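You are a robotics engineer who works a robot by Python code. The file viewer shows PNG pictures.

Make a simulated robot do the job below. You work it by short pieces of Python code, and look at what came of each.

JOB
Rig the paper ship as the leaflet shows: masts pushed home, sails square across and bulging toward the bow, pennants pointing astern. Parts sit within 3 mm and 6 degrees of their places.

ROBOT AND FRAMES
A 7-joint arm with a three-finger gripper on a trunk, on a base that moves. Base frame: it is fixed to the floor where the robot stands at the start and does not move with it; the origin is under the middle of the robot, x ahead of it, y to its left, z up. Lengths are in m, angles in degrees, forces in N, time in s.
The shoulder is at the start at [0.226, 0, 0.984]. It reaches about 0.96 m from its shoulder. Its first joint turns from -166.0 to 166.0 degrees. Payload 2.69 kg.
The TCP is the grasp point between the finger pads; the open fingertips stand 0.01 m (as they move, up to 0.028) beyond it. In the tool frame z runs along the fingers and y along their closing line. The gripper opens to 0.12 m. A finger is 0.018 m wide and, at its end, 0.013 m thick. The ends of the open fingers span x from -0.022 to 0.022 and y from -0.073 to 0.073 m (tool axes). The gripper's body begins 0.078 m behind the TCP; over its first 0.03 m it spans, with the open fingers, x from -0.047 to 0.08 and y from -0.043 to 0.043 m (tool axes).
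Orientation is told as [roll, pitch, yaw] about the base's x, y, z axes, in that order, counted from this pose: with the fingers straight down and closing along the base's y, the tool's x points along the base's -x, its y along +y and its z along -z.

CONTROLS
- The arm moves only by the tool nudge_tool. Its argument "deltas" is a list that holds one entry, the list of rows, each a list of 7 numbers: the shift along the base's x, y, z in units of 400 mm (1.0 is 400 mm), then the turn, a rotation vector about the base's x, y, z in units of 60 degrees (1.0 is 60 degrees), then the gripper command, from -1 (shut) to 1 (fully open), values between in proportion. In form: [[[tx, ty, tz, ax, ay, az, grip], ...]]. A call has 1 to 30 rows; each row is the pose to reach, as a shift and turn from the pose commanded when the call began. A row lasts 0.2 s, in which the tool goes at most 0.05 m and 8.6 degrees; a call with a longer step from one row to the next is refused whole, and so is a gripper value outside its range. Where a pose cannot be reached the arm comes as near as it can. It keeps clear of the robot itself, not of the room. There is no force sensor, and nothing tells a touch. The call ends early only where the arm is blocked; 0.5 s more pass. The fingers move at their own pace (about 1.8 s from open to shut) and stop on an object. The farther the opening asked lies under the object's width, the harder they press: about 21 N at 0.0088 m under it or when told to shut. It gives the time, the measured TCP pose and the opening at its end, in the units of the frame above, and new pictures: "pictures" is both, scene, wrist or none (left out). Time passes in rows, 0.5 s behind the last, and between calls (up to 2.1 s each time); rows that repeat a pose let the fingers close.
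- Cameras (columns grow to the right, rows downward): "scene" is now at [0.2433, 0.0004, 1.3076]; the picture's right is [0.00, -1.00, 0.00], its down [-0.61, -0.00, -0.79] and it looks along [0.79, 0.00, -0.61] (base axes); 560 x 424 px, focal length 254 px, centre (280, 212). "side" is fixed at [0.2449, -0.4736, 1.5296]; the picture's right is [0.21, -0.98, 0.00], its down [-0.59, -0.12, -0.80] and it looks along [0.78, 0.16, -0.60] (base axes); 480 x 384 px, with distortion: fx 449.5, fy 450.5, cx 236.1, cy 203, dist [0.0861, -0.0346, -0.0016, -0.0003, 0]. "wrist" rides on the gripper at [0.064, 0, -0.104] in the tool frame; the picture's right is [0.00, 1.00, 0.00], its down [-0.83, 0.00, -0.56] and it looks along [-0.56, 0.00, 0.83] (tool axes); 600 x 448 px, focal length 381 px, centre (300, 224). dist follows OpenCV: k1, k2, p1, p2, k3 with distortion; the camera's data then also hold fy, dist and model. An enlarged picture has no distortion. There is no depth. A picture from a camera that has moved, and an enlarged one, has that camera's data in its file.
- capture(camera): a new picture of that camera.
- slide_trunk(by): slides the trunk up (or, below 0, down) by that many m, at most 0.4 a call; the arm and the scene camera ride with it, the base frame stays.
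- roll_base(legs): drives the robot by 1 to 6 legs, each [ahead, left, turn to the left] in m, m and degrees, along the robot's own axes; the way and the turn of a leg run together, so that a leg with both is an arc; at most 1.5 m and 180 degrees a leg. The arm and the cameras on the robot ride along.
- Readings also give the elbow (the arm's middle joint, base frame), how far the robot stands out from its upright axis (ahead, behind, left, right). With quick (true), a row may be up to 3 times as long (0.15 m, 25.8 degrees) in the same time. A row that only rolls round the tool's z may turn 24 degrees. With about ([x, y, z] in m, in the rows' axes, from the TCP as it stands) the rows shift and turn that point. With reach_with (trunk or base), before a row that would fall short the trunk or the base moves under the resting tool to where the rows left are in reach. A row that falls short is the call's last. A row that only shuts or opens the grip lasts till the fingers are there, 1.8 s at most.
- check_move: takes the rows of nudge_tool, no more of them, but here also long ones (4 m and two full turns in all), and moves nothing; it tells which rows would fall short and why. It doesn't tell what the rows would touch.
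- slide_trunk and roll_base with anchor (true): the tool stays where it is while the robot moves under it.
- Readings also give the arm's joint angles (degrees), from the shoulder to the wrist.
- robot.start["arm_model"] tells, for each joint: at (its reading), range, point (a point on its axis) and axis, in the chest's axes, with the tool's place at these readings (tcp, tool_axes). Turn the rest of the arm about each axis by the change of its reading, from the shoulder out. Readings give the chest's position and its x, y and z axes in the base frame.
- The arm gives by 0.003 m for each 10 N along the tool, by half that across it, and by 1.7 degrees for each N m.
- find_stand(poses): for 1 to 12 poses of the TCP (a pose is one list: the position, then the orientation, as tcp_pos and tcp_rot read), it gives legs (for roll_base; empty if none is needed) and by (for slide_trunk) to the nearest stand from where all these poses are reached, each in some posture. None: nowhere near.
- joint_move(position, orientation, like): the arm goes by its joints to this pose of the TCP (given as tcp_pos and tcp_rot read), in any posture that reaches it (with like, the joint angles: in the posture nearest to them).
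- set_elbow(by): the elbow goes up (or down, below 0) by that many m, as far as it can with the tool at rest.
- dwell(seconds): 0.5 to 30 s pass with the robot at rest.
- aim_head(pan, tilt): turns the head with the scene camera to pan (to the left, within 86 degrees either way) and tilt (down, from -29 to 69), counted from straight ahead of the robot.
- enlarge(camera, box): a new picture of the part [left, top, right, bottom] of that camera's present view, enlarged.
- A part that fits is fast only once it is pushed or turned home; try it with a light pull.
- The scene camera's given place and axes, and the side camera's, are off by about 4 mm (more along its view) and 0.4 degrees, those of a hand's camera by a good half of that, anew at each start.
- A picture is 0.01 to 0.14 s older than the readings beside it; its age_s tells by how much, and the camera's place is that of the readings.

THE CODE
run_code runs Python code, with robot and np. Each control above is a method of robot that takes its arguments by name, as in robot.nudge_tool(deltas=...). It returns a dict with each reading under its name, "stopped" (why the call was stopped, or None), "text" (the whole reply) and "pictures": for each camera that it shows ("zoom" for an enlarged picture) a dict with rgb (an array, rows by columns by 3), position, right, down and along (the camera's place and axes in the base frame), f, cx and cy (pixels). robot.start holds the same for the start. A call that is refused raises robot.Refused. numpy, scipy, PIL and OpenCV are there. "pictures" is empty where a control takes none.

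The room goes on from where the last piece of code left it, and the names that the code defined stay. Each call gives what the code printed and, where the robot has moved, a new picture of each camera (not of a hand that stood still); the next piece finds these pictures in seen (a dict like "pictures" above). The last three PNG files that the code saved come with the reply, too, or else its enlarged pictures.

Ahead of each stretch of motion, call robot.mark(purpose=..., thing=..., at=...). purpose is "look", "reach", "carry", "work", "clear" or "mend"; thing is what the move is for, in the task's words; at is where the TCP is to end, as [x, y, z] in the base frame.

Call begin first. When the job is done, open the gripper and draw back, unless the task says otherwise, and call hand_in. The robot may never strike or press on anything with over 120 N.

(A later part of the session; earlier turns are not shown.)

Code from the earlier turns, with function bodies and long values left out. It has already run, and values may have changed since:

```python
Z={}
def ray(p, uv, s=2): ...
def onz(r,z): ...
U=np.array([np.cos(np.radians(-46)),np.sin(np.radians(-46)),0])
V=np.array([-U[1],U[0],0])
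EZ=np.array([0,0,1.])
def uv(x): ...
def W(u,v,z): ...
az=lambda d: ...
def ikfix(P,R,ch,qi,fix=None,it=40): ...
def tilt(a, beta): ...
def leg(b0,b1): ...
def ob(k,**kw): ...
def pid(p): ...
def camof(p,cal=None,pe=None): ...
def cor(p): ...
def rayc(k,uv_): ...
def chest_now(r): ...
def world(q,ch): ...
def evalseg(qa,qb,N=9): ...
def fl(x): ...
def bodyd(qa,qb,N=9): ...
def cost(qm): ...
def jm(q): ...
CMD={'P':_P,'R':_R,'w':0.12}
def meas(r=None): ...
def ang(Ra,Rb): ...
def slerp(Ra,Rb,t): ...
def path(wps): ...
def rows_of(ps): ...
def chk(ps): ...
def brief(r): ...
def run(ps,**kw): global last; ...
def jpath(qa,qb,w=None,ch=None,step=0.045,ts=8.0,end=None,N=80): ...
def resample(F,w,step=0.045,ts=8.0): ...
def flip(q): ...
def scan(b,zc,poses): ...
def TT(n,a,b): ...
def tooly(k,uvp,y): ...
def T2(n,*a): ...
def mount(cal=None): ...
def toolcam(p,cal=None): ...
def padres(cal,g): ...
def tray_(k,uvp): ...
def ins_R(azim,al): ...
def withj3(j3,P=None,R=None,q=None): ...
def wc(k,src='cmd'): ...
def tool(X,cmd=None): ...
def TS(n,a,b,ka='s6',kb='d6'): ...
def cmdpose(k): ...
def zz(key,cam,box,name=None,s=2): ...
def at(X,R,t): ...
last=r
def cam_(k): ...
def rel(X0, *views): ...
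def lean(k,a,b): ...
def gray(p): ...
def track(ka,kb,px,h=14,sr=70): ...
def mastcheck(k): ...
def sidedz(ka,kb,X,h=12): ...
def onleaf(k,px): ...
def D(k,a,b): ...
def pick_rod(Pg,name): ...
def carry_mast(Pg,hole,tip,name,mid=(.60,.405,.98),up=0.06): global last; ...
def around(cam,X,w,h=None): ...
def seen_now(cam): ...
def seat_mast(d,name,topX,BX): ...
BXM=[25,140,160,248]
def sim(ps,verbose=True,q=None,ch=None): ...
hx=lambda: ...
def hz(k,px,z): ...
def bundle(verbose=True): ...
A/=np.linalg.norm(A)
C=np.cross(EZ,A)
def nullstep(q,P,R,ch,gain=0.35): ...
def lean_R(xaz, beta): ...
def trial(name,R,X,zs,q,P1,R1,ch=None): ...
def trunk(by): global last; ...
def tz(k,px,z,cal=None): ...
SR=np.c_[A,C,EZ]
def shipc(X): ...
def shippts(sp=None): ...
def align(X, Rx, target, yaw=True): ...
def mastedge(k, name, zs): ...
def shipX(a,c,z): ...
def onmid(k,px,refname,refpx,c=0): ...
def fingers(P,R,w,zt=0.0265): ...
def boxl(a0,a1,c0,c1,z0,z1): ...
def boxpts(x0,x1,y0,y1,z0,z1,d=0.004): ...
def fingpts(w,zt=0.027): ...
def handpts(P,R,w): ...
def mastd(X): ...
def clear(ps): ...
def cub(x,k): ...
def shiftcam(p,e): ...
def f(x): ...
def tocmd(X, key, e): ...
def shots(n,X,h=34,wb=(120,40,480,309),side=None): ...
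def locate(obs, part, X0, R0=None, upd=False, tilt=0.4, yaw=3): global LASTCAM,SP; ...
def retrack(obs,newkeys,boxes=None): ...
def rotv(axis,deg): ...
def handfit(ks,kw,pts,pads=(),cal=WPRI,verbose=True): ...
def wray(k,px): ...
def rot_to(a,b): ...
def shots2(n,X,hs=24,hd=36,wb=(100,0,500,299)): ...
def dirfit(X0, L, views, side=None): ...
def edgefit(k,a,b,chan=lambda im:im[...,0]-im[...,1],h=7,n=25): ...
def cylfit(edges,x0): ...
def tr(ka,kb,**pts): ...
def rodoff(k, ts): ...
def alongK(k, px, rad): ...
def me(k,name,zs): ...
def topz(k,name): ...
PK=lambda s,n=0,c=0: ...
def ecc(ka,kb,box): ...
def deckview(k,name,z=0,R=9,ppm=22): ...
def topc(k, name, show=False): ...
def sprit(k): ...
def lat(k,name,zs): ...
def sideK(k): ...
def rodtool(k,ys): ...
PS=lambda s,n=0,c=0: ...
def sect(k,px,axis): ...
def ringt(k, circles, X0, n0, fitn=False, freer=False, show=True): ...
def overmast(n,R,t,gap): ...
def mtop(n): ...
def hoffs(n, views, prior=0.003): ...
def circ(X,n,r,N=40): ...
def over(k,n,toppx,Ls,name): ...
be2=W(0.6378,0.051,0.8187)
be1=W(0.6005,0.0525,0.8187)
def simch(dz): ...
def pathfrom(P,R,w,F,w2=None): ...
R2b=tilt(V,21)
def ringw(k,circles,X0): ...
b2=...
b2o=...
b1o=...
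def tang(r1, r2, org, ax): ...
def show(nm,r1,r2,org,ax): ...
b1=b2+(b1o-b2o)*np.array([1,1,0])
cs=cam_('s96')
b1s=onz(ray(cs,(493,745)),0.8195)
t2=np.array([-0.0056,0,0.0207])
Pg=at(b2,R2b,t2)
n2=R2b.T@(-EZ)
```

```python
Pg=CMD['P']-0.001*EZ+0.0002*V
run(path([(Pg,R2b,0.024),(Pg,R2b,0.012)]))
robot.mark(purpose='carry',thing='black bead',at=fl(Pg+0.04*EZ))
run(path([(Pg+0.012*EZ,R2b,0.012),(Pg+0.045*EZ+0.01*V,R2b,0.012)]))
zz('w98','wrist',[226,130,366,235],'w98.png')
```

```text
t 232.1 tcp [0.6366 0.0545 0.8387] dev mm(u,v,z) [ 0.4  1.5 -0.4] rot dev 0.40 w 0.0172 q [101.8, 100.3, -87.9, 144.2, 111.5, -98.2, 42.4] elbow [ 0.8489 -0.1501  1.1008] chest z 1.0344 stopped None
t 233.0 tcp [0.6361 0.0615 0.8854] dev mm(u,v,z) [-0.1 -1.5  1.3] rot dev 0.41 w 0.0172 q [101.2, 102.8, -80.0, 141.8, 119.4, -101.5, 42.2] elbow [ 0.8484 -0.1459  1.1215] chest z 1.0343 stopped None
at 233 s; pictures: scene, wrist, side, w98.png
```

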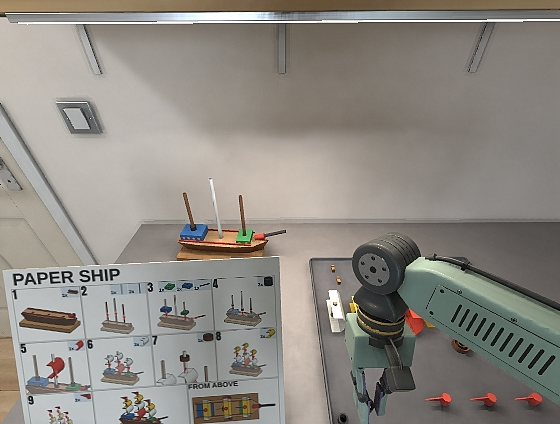

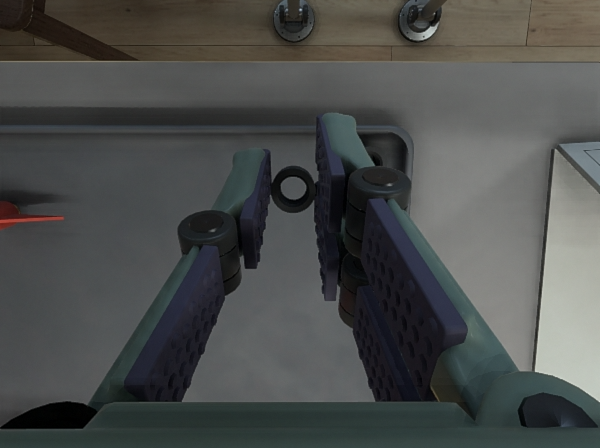

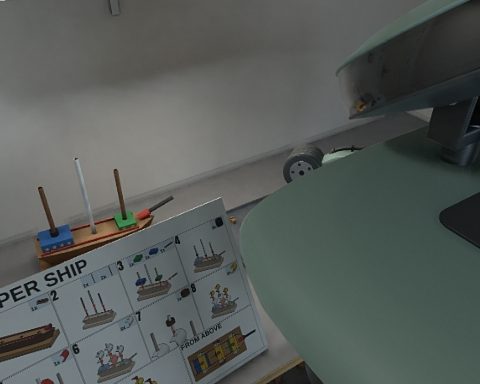

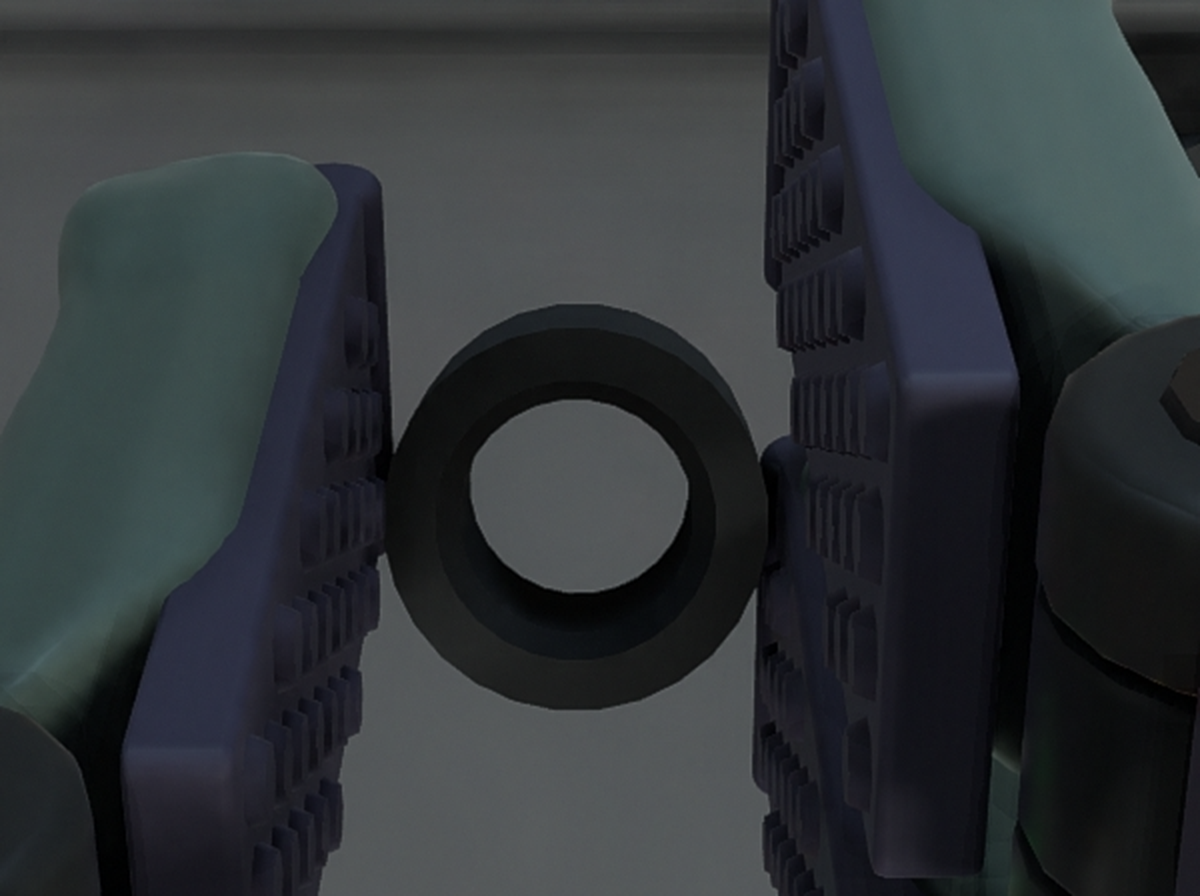

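```python
t,n=ringt('w98',[(0.0085,0,[(386,519),(768,519),(577,328),(577,710),(442,654),(712,654)]),(0.00618,0,[(436,519),(716,519),(577,381),(577,660)]),(0.0085,0.0127,[(579,303),(480,338),(680,338)])],t2,n2,fitn=True)
print(np.degrees(np.arctan2(-n[0],n[2])),np.degrees(n[1]))
tb,nb=t,n;tbb=tb+0.0127*nb
Rm=tilt(A,21);Rm=rot_to(Rm@nb,-EZ)@Rm
PM=at(mtop('M')-np.array(SR@[0.001,-0.0015,-0.0015])+0.005*EZ,Rm,tbb);print(uv(PM))
F=[(CMD['P'],R2b),(W(0.64,0.16,0.96),R2b),(W(0.60,0.33,1.04),slerp(R2b,Rm,0.5)),(W(0.45,0.44,1.095),Rm),(PM+0.006*EZ+0.03*A,Rm),(PM,Rm)]
ps=resample(F,0.012);sim(ps);clear(ps);chk(ps)
print([round(float((p[0]+p[1]@tbb)[2]),3) for p in ps])
```

```text
ring tool mm [-5.71 -0.25 21.81] axis [-0.349 -0.     0.937] max res mm 0.12
20.44281524946972 -0.026773141002439164
[0.3195 0.4728 1.0963]
sim: n 18 q [ 26. 115. -81.  63. 122. -93. 141.] elbow [0.6046 0.1934 1.1903] min elbow z 1.141 leaf 0.140 err 0.0000 wrist top 1.322 margin 8
hand: leaflet 0.099 masts mm {'A': np.float64(83.2), 'M': np.float64(11.9), 'F': np.float64(58.4)} lowest z 0.8783
every row is in reach
[0.876, 0.904, 0.928, 0.941, 0.954, 0.967, 0.98, 0.994, 1.006, 1.015, 1.024, 1.033, 1.042, 1.051, 1.06, 1.063, 1.066, 1.061]
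at 233 s; pictures: scene, wrist, side
```

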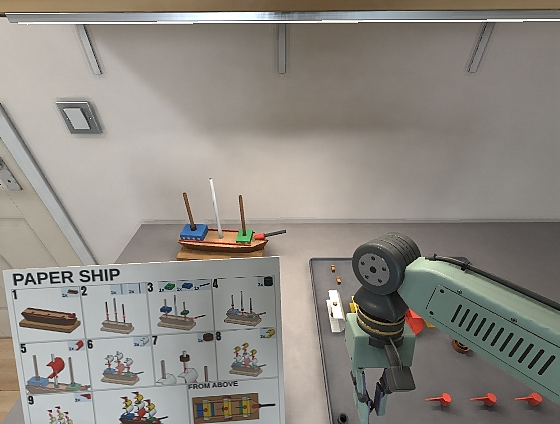

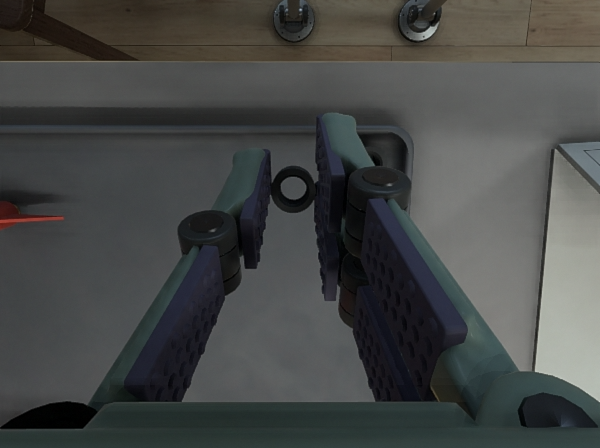

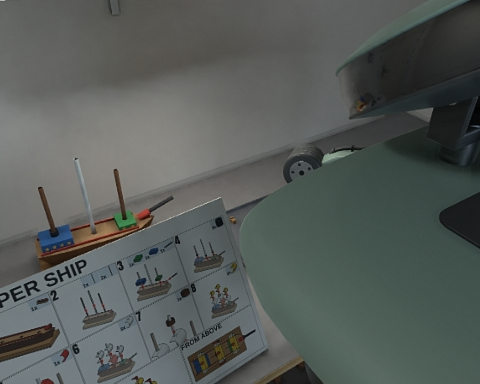

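```python
zz('sh','scene',[100,0,260,121],'a.png')
cs=cam_('sh');print(uv(cs['position']))
p=cor(dict(Z['sc2'])) if False else None
full=dict(cs);full.update(f=254,cx=280,cy=212)
def atv(r,v):
    o,d=r;return uv(o+d*(v-uv(o)[1])/(d@V))
print('wrist top seen',atv(ray(full,(146,48.5),1),0.48))
for y in (10,13,21):print(y,[atv(ray(full,(200,y),1),v)[2] for v in (0.36,0.40,0.44,0.5)])
q=np.array(last['joint angles']);ch=chest_now(last)
F=[(CMD['P'],R2b),(W(0.64,0.16,0.95),R2b),(W(0.60,0.34,1.02),slerp(R2b,Rm,0.5)),(W(0.46,0.46,1.07),Rm),(PM+0.002*EZ+0.035*A,Rm),(PM,Rm)]
ps=resample(F,0.012)
for P,R,w in ps:
    q,e,pts=ikfix(P,R,ch,q);q=nullstep(q,P,R,ch);pts=world(q,ch)[2];print(uv(pts[5]),uv(P+R@tbb))
```

```text
[ 0.4933 -0.0953  1.3577]
wrist top seen [0.2384 0.48   1.3298]
10 [np.float64(1.3809636509707166), np.float64(1.3830055271575903), np.float64(1.385047403344464), np.float64(1.3881102176247744)]
13 [np.float64(1.3776449879007877), np.float64(1.3793953373769294), np.float64(1.3811456868530712), np.float64(1.3837712110672837)]
21 [np.float64(1.368616891637283), np.float64(1.3695741713885345), np.float64(1.3705314511397864), np.float64(1.3719673707666638)]
[0.6377 0.1842 1.1288] [0.6379 0.0972 0.874 ]
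[0.6391 0.221  1.1538] [0.6393 0.1339 0.899 ]
[0.6418 0.2551 1.174 ] [0.6377 0.1682 0.9191]
[0.6466 0.2833 1.1856] [0.6308 0.1979 0.9306]
[0.6511 0.31   1.1972] [0.6239 0.2277 0.9422]
[0.655  0.3352 1.2089] [0.6169 0.2576 0.9538]
[0.6582 0.359  1.2205] [0.61   0.2875 0.9653]
[0.6606 0.3814 1.2321] [0.6031 0.3174 0.9769]
[0.6567 0.3997 1.2428] [0.5912 0.3444 0.9874]
[0.6401 0.4101 1.2511] [0.5678 0.3644 0.9957]
[0.6222 0.4197 1.2594] [0.5445 0.3846 1.004 ]
[0.6029 0.4287 1.2678] [0.5213 0.4047 1.0122]
[0.582  0.4372 1.2761] [0.498  0.4249 1.0205]
[0.5596 0.4456 1.2844] [0.4749 0.445  1.0287]
[0.5308 0.4527 1.2935] [0.4467 0.461  1.0378]
[0.488  0.4565 1.305 ] [0.4039 0.4647 1.0493]
[0.4452 0.4603 1.3165] [0.3611 0.4685 1.0608]
[0.4013 0.4645 1.3169] [0.3172 0.4728 1.0612]
at 233 s; pictures: a.png
```

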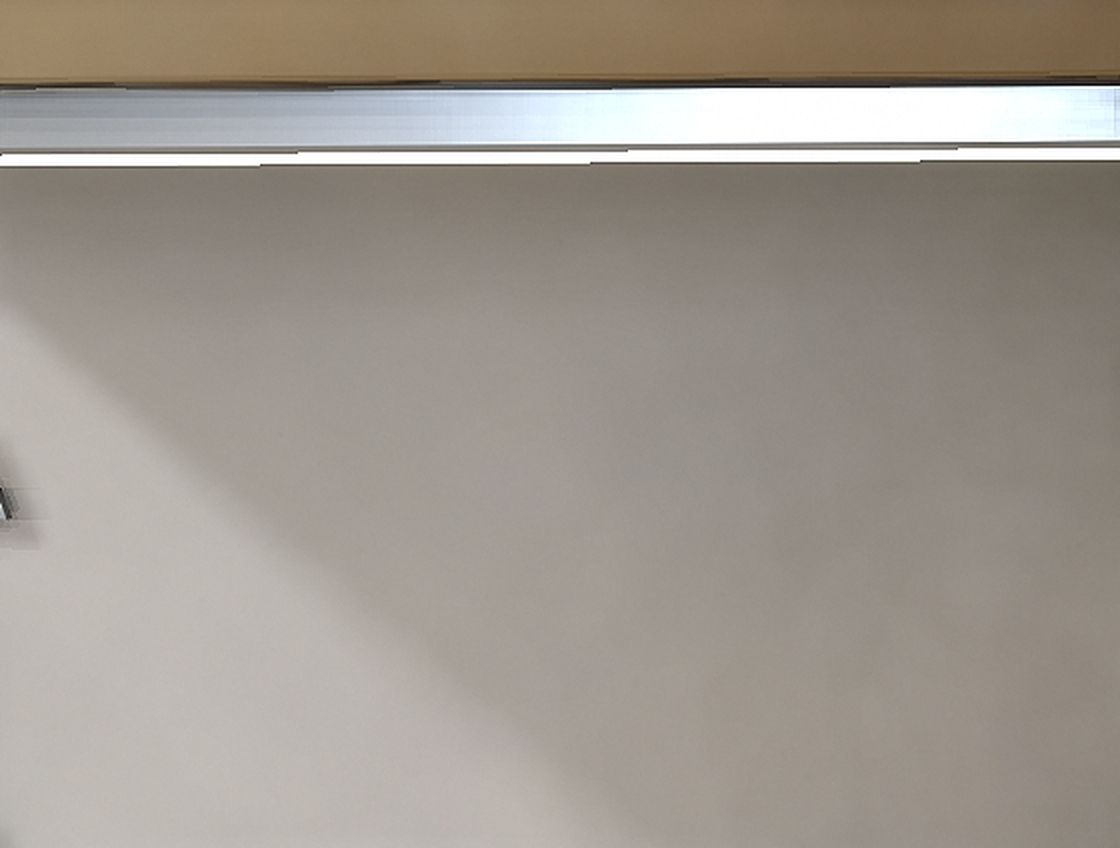

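```python
robot.mark(purpose='carry',thing='black bead',at=fl(PM))
run(ps)
tM=mtop('M')
shots2(99,tM+0.010*EZ,hs=18,hd=24,wb=(226,130,366,235))
```

```text
t 237.0 tcp [0.3192 0.4708 1.0963] dev mm(u,v,z) [-0.3 -1.9 -0. ] rot dev 0.20 w 0.0172 q [25.5, 114.6, -80.3, 63.1, 121.9, -93.3, 141.4] elbow [0.603  0.1948 1.1876] chest z 1.0329 stopped None
at 237 s; pictures: scene, wrist, side, s99.png, w99.png, d99.png
```

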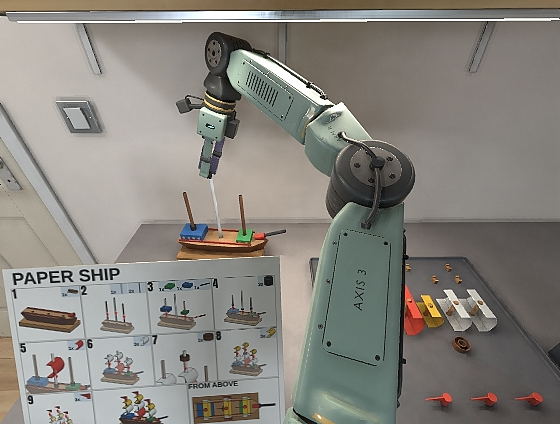

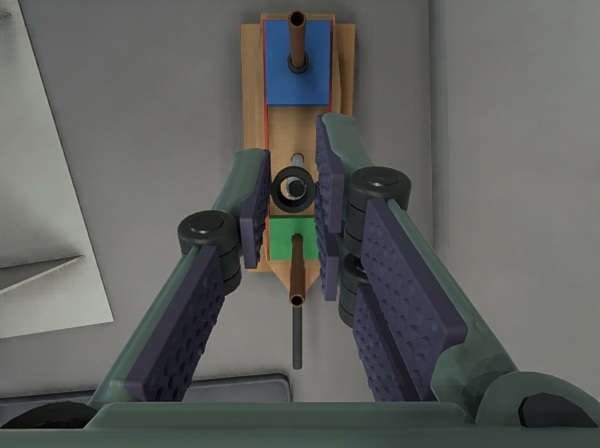

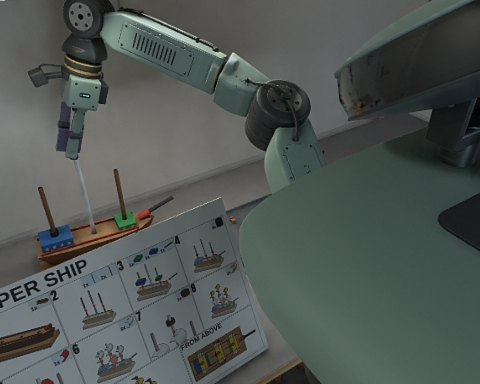

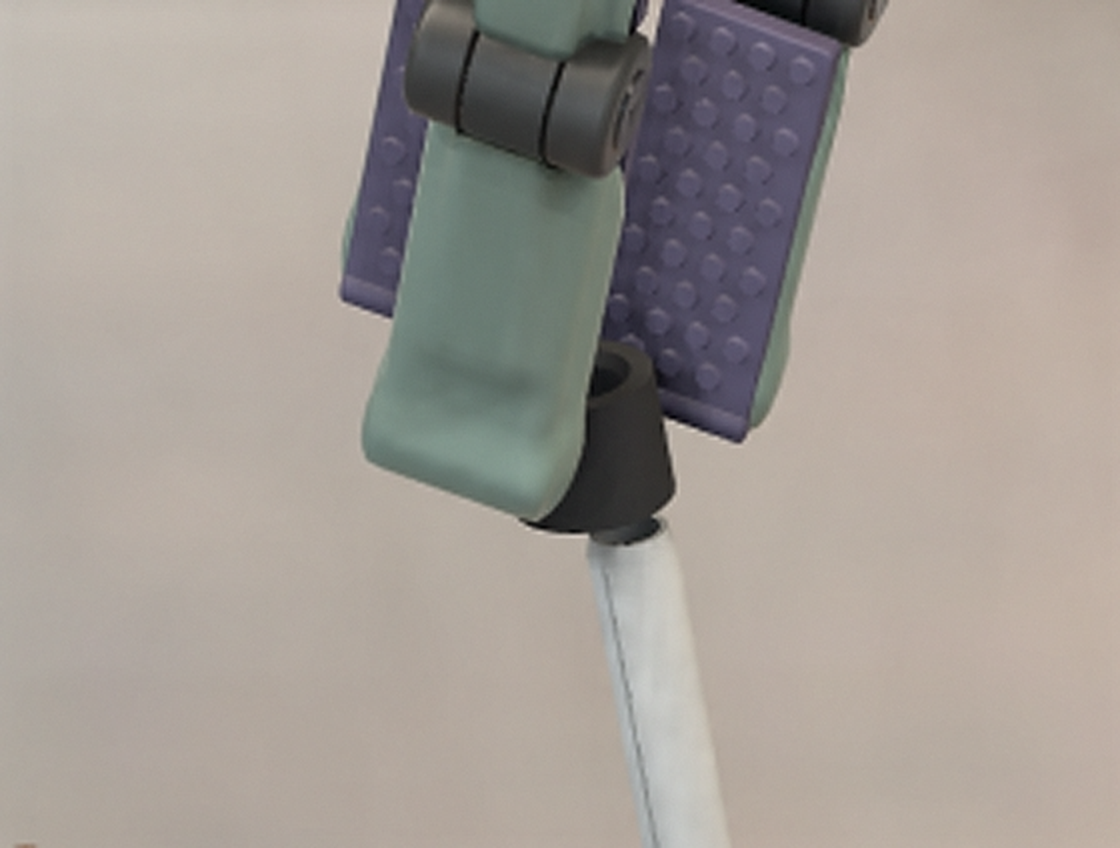

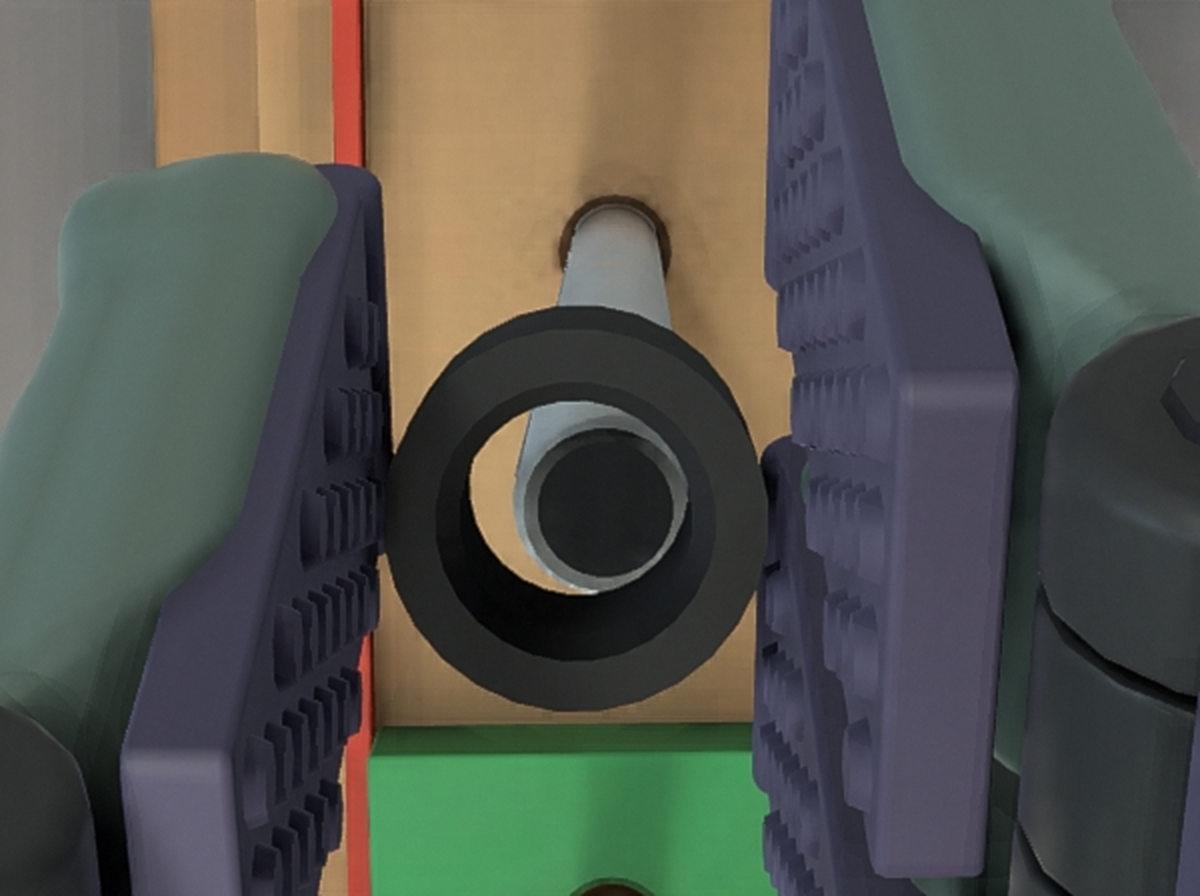

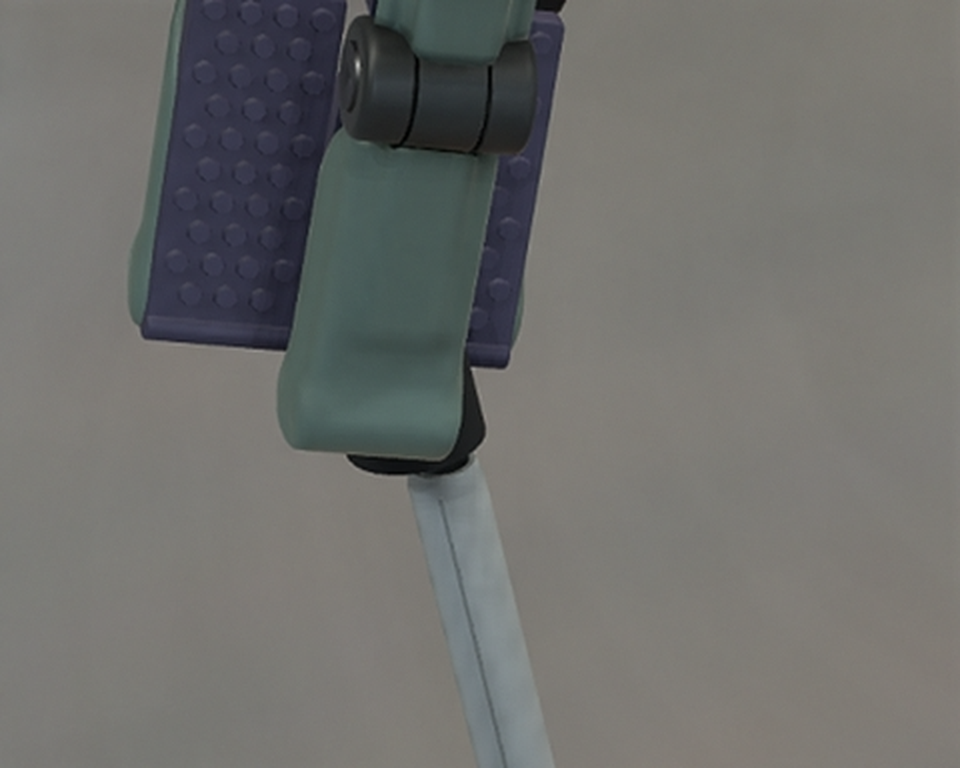

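```python
d=hoffs('M',{'w99':dict(top=(606,510),line=[(614,305)]),
 'd99':dict(top=(442,466),line=[(447,490),(516,768)],pts=[((21.7,8.6,26.5),(140,339)),((-21.7,8.6,26.5),(508,369))]),
 's99':dict(top=(627,531),line=[(635,560),(688,848)],pts=[((-21.7,8.6,26.5),(745,442)),((21.7,8.6,26.5),(339,301))])})
tb=tb+np.array([-0.00007,0,0]);tbb=tb+0.0127*nb
e=SR.T@(CMD['P']+d+CMD['R']@tbb-mtop('M'))*1000;print('bead bottom - top',e)
Pt=CMD['P']+d;R=CMD['R'];Ls=[circ(Pt+R@tb,R@nb,0.0085),circ(Pt+R@tbb,R@nb,0.0085)]
over('d99','M',(442,466),Ls,'a.png');over('s99','M',(627,531),Ls,'b.png')
```

```text
hand true-cmd (a,c,z) [-1.17 -2.66 -2.11] sd [0.1  0.11 0.22] res [-0.2  2.2 -1.4 -0.   0.  -1.   0.2 -0.6 -1.   3.3 -0.9 -0.7  0.3  0.1  0.   0.3  0.7 -1.1 -0.8 -1.4  0.7  2.9 -1.7]
bead bottom - top [-2.1025 -1.1597  4.3704]
at 237 s; pictures: a.png, b.png
```

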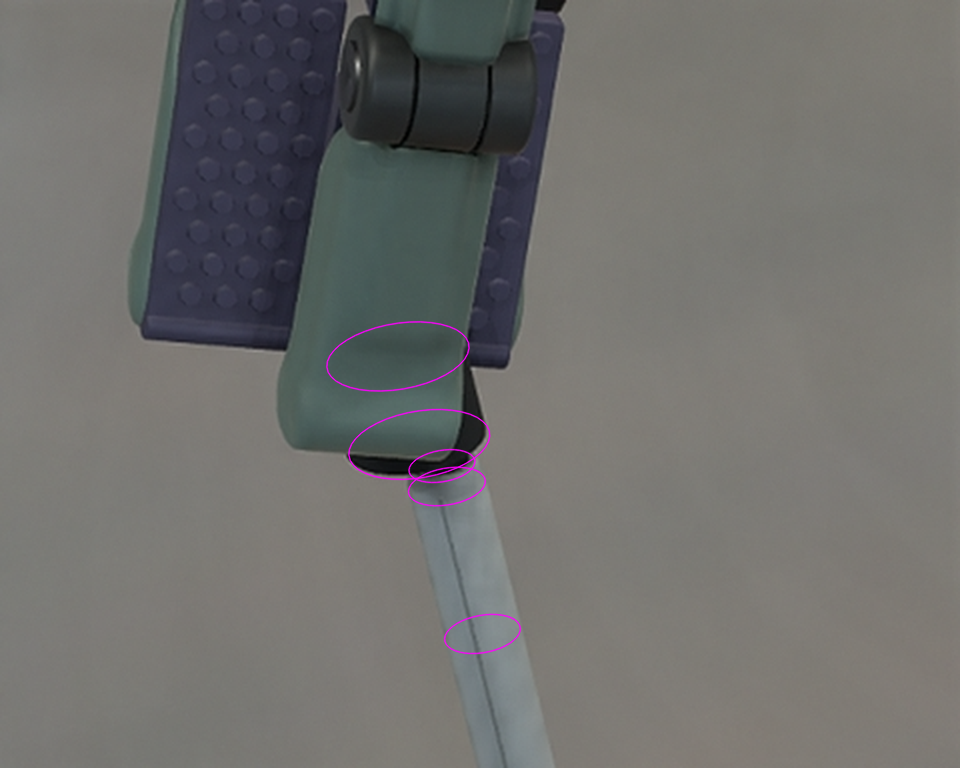

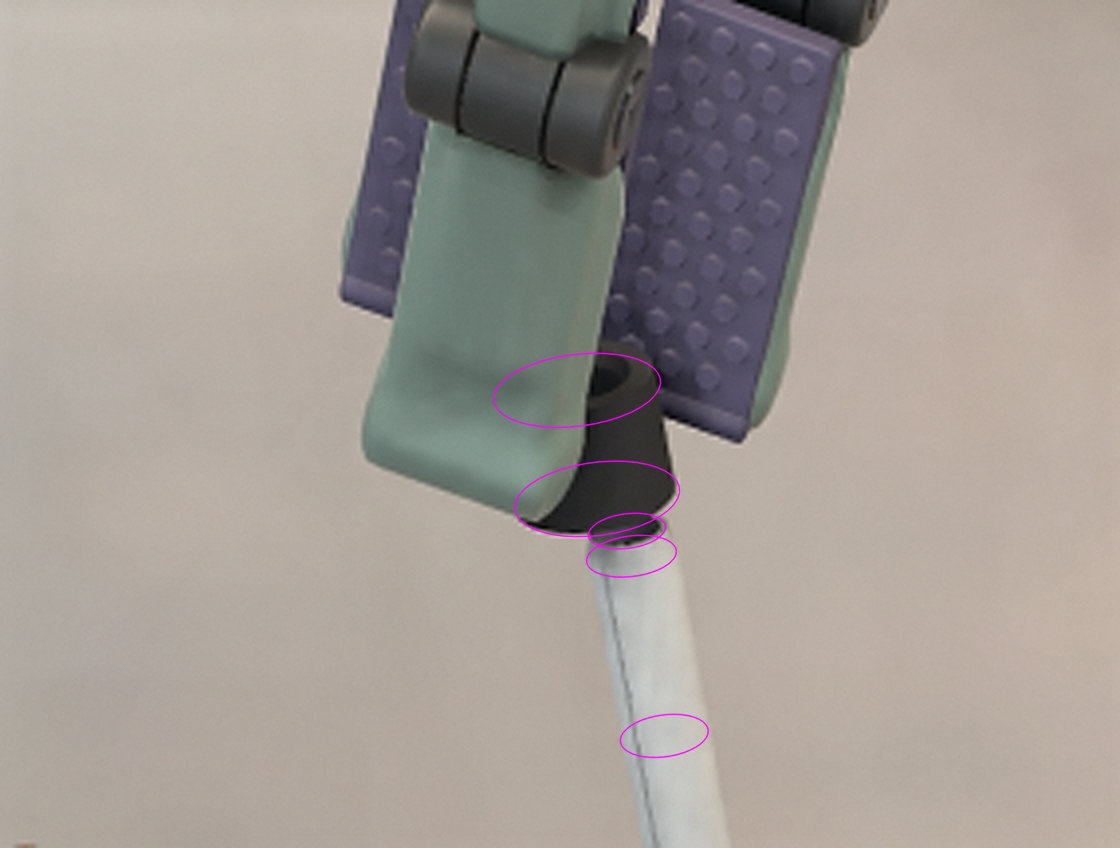

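```python
def go(a,c,z,w=None,st=0.004):
    return run(path([(CMD['P']+(a*A+c*C+z*EZ)/1000,CMD['R'],w,st)]))
go(2.1,0.4,-5,st=0.003)
zz('w100','wrist',[256,155,336,215],'w100.png')
```

```text
t 237.7 tcp [0.321  0.4713 1.0914] dev mm(u,v,z) [-0.6 -1.7  0.1] rot dev 0.11 w 0.0172 q [26.0, 114.1, -80.2, 63.6, 121.7, -93.0, 141.2] elbow [0.6095 0.1952 1.1839] chest z 1.0328 stopped None
at 238 s; pictures: scene, wrist, side, w100.png
```

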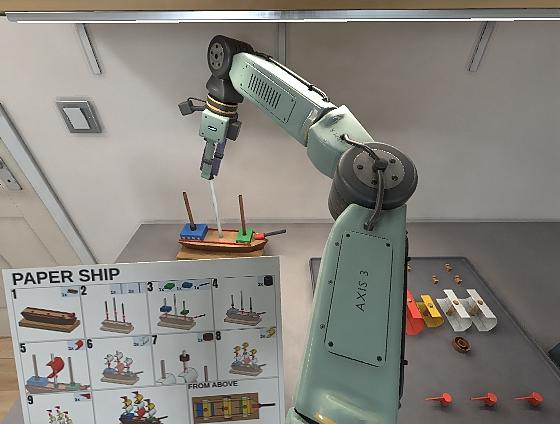

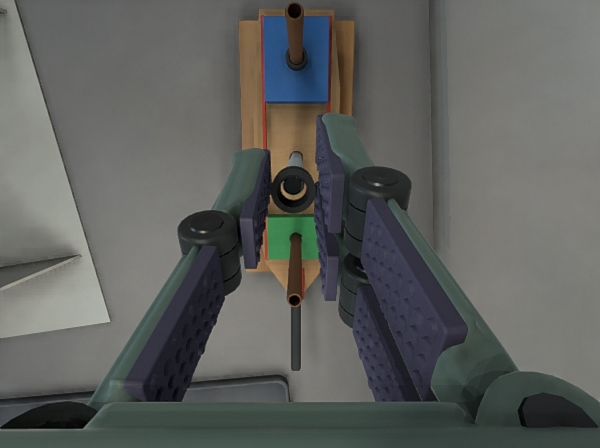

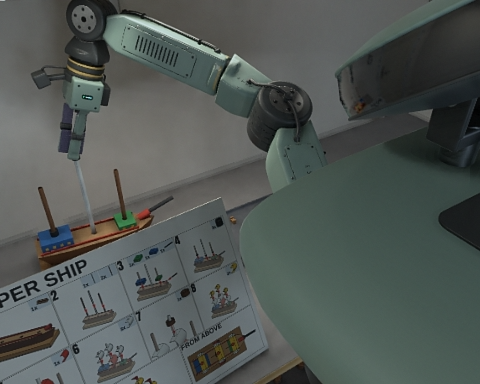

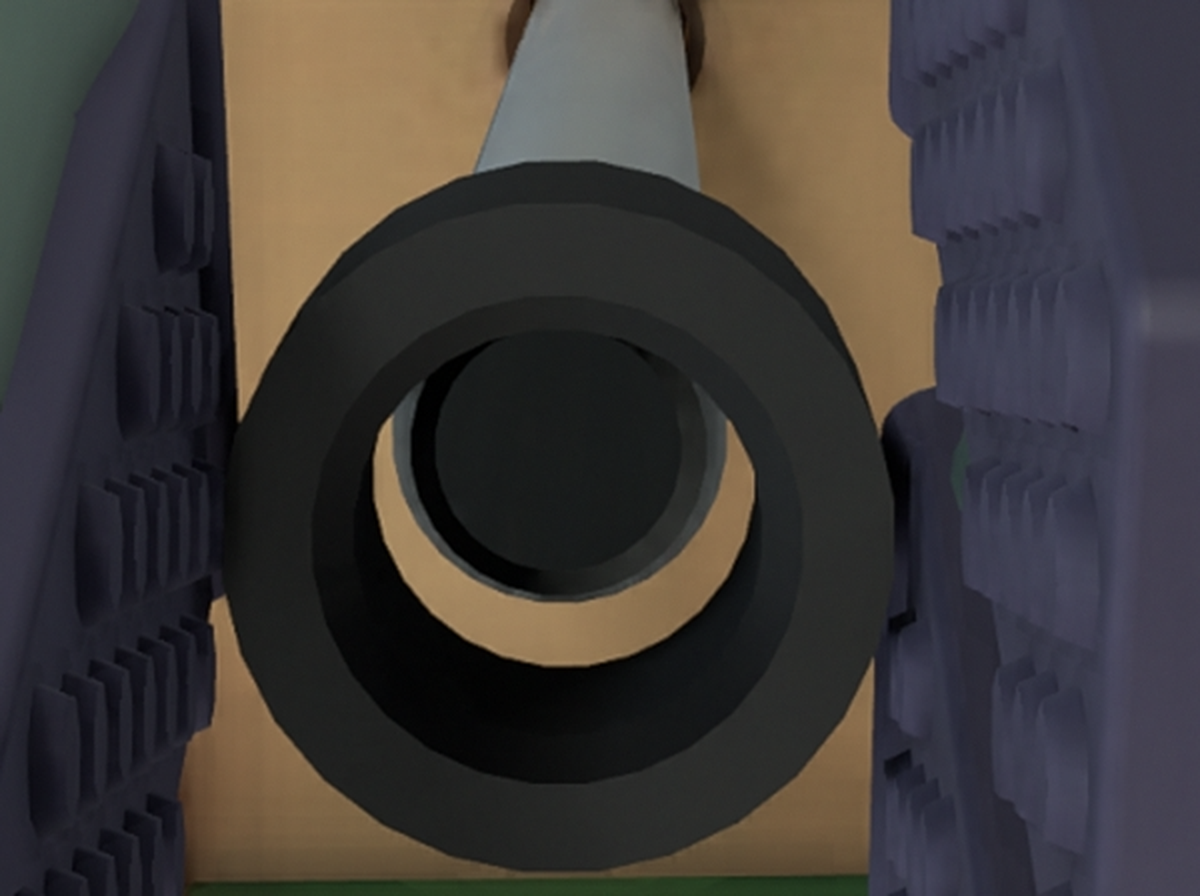

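```python
go(-0.5,-0.2,-3.5,st=0.002)
zz('w101','wrist',[256,155,336,215],'w101.png')
zz('d101','side',list(BXM));print(me('d101','M',[0.045,0.09,0.135,0.17]))
```

```text
t 238.4 tcp [0.3206 0.4728 1.0864] dev mm(u,v,z) [-0.5 -0.1 -1.4] rot dev 0.19 w 0.0172 q [26.1, 113.8, -80.3, 64.2, 121.5, -92.6, 141.4] elbow [0.6092 0.1922 1.1827] chest z 1.0328 stopped None
 -0.30  -0.35    -      -
at 238 s; pictures: scene, wrist, side, w101.png
```

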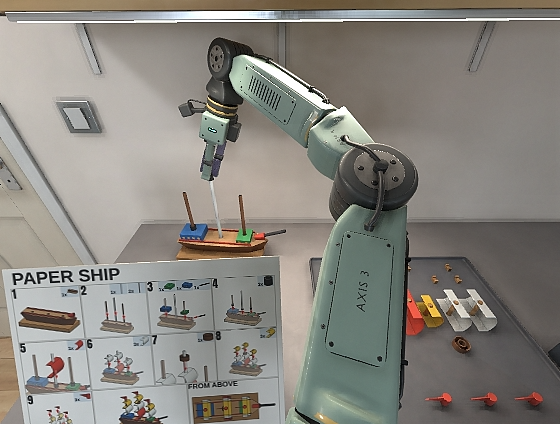

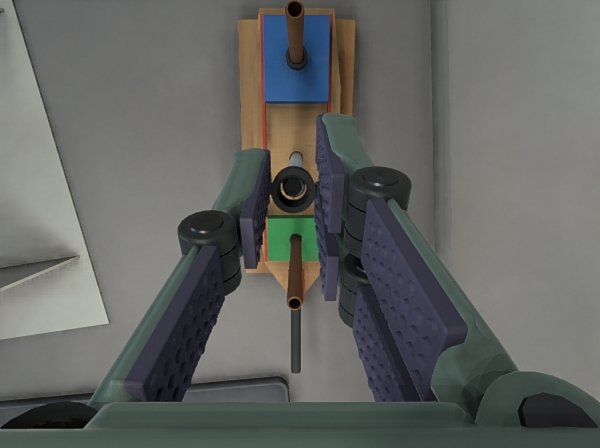

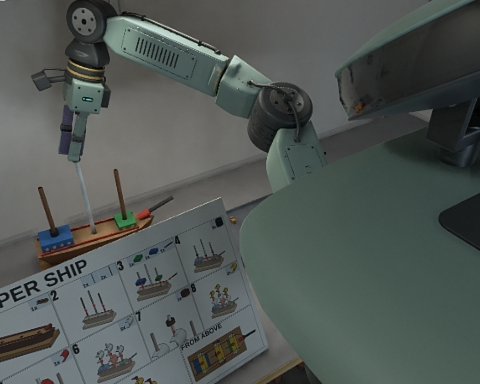

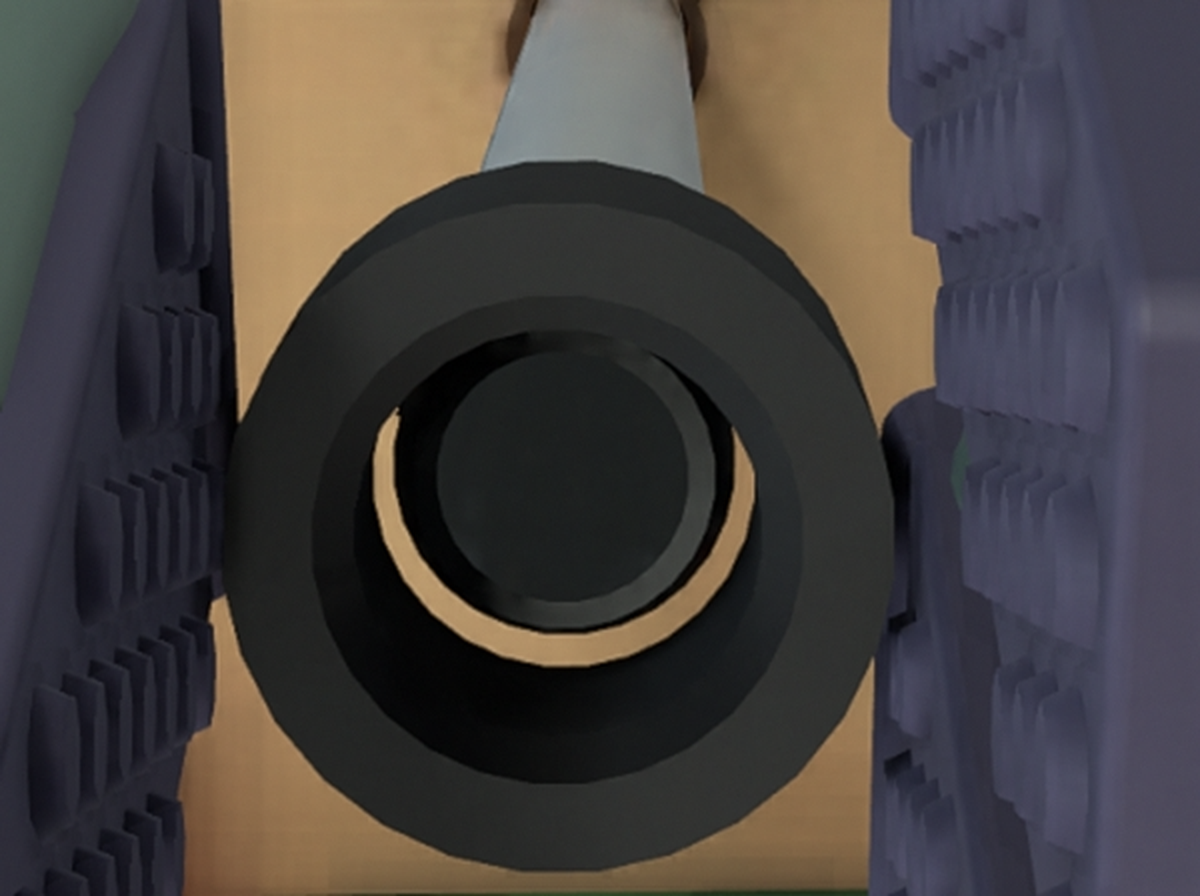

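```python
robot.mark(purpose='clear',thing='black bead',at=fl(CMD['P']+0.03*A))
go(0,0,0,w=0.024)
zz('d102','side',list(BXM),'d102.png');print(me('d102','M',[0.045,0.09,0.135,0.17]),topc('d102','M'))
zz('w102','wrist',[226,130,366,235],'w102.png')
```

```text
t 239.0 tcp [0.3207 0.4727 1.0864] dev mm(u,v,z) [-0.4 -0.1 -1.4] rot dev 0.19 w 0.0237 q [26.2, 113.8, -80.2, 64.2, 121.5, -92.6, 141.4] elbow [0.6092 0.1922 1.1827] chest z 1.0328 stopped None
 -0.31  -0.35    -      -   None
at 239 s; pictures: scene, wrist, side, d102.png, w102.png
```

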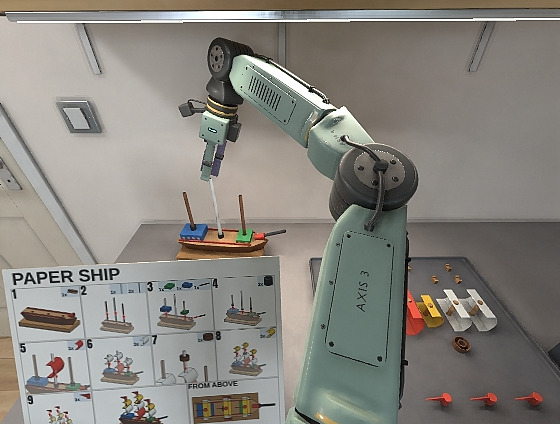

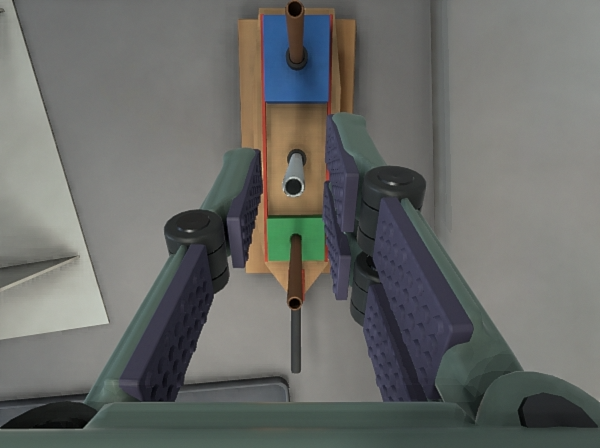

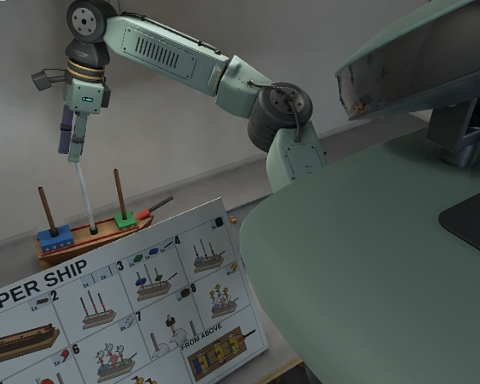

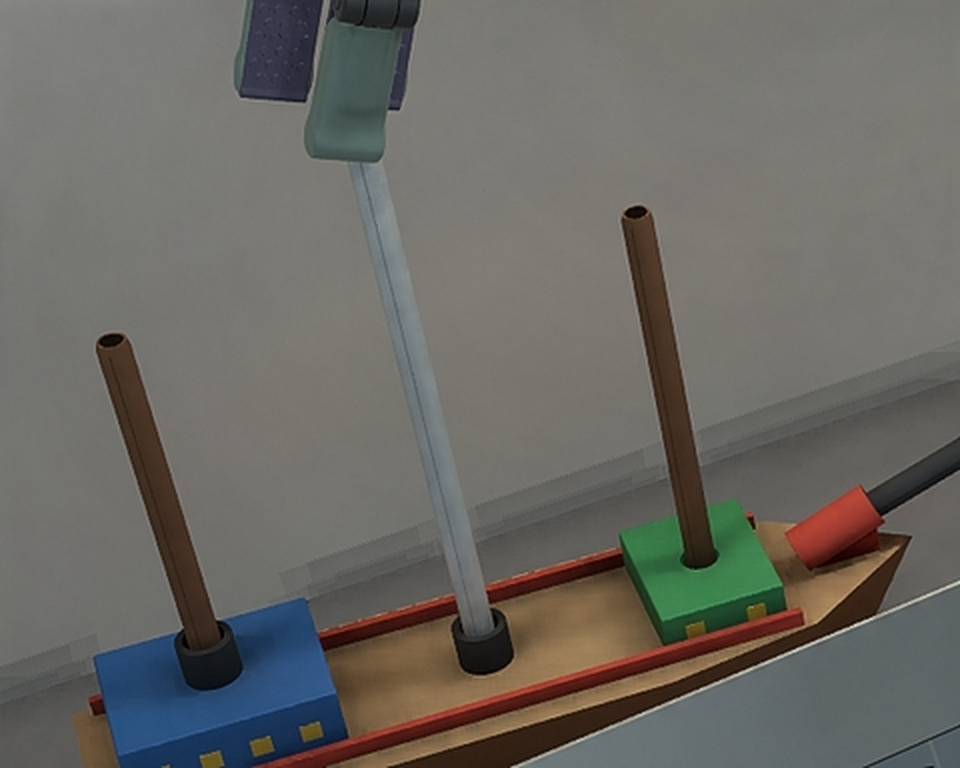

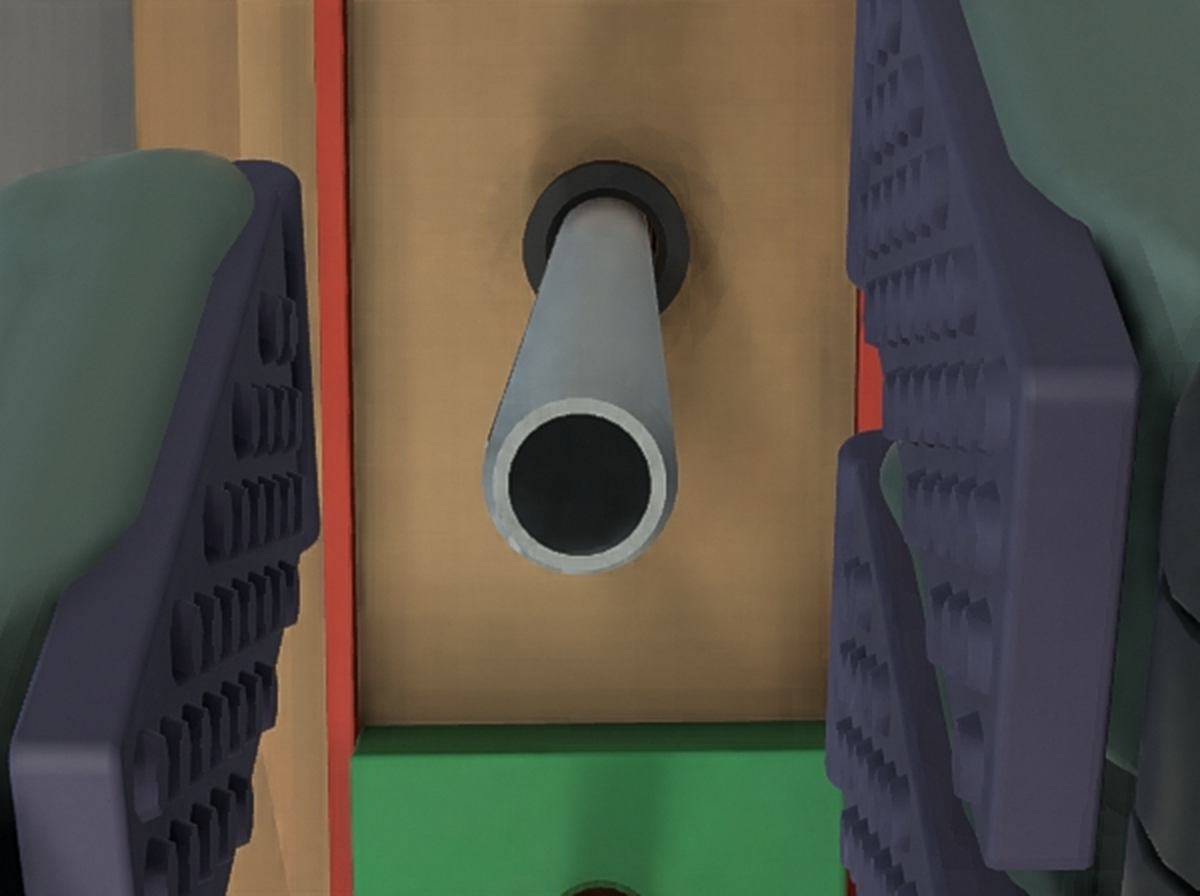

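```python
def rimpts():
    uc,vc,r=-21.3,-16.6,11.5
    p=[(uc,v) for v in np.arange(vc+r,50,0.5)]+[(u,vc) for u in np.arange(uc+r,50,0.5)]+[(uc+r-r*np.cos(t),vc+r-r*np.sin(t)) for t in np.linspace(0,np.pi/2,40)]
    return np.array([(u*U+v*V-5.7*EZ) for u,v in p])
RP=rimpts()
def tippts(w,box=False):
    out=[]
    for sy,x0,x1 in [(-1,-9,9),(1,4,22),(1,-22,-4)]:
        for x in np.arange(x0,x1+.1,1):
            for y in np.arange(0,13.6,0.75):
                z=26.5 if (y<3 or box) else 25.2-(3-np.sqrt(max(0,9-max(0,y-10.5)**2)))
                out.append((x,sy*(w/2+y),z))
    return np.array(out)
from scipy.spatial import cKDTree
KT=cKDTree(RP)
for beta in (22,25):
  for phi in (40,46,52,58,64):
    R_=tilt(az(phi),beta);tt=np.array([-5.4,0,21.5]);o=[]
    for box in (False,True):
        X=(tippts(21,box)-tt)@R_.T;o.append(KT.query(X)[0].min()-1.7)
    Pg=at(b1,R_,tt/1000)
    q=sim(resample([(CMD['P'],CMD['R']),(W(0.5,0.43,1.06),CMD['R']),(W(0.66,0.2,0.96),R_),(Pg,R_)],0.021),verbose=False)
    print(beta,phi,'rim clear',np.round(o,1),'floor %.1f'%(X[:,2].min()+12.7),np.round(q))
```

```text
22 40 rim clear [-0.2 -1.3] floor 1.8 [110.  88. -84. 145. 116. -97.  88.]
22 46 rim clear [ 0.6 -1.4] floor 1.8 [108.  90. -84. 145. 116. -97.  83.]
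22 52 rim clear [ 1.4 -0.5] floor 1.8 [106.  92. -85. 144. 116. -96.  78.]
22 58 rim clear [ 1.3 -0.8] floor 1.8 [104.  94. -86. 144. 117. -96.  73.]
22 64 rim clear [ 0.6 -1.6] floor 1.8 [102.  96. -87. 144. 117. -95.  68.]
25 40 rim clear [-0.4 -1.6] floor 1.2 [109.  87. -85. 143. 118. -97.  87.]
25 46 rim clear [ 0.6 -1.4] floor 1.2 [107.  90. -86. 142. 118. -97.  82.]
25 52 rim clear [ 1.4 -0.6] floor 1.2 [105.  92. -86. 142. 118. -97.  77.]
25 58 rim clear [ 1.3 -0.9] floor 1.2 [103.  94. -87. 142. 119. -96.  72.]
25 64 rim clear [ 0.5 -1.5] floor 1.2 [101.  97. -88. 142. 119. -95.  67.]
at 239 s; pictures: none, as the robot has not moved
```

```python
R1b=tilt(az(54),23);t1=np.array([-0.0053,0,0.0213]);Pg=at(b1,R1b,t1);Ppre=Pg+0.016*EZ
P0,R0_=CMD['P'].copy(),CMD['R'].copy()
F=[(P0,R0_),(P0+0.04*A+0.003*EZ,R0_),(W(0.47,0.45,1.07),R0_),(W(0.61,0.32,1.02),slerp(R0_,R1b,0.6)),(W(0.64,0.16,0.94),R1b),(Pg+0.04*EZ+0.015*az(54),R1b),(Ppre,R1b)]
ps=resample(F,0.0215);ps[0]=(ps[0][0],ps[0][1],0.024);ps[1]=(ps[1][0],ps[1][1],0.024)
ps=[(p[0],p[1],0.024 if i<3 else 0.0208) for i,p in enumerate(ps)]
sim(ps);clear(ps);print(robot.check_move(deltas=[rows_of(ps+[(Pg,R1b,0.021)])])['text'])
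```

```text
sim: n 16 q [105.  93. -83. 143. 120. -97.  77.] elbow [ 0.8534 -0.1728  1.0587] min elbow z 1.059 leaf 0.103 err 0.0000 wrist top 1.311 margin 4
hand: leaflet 0.067 masts mm {'A': np.float64(109.6), 'M': np.float64(23.6), 'F': np.float64(45.3)} lowest z 0.8230
every row is in reach
at 239 s; pictures: scene, wrist, side
```

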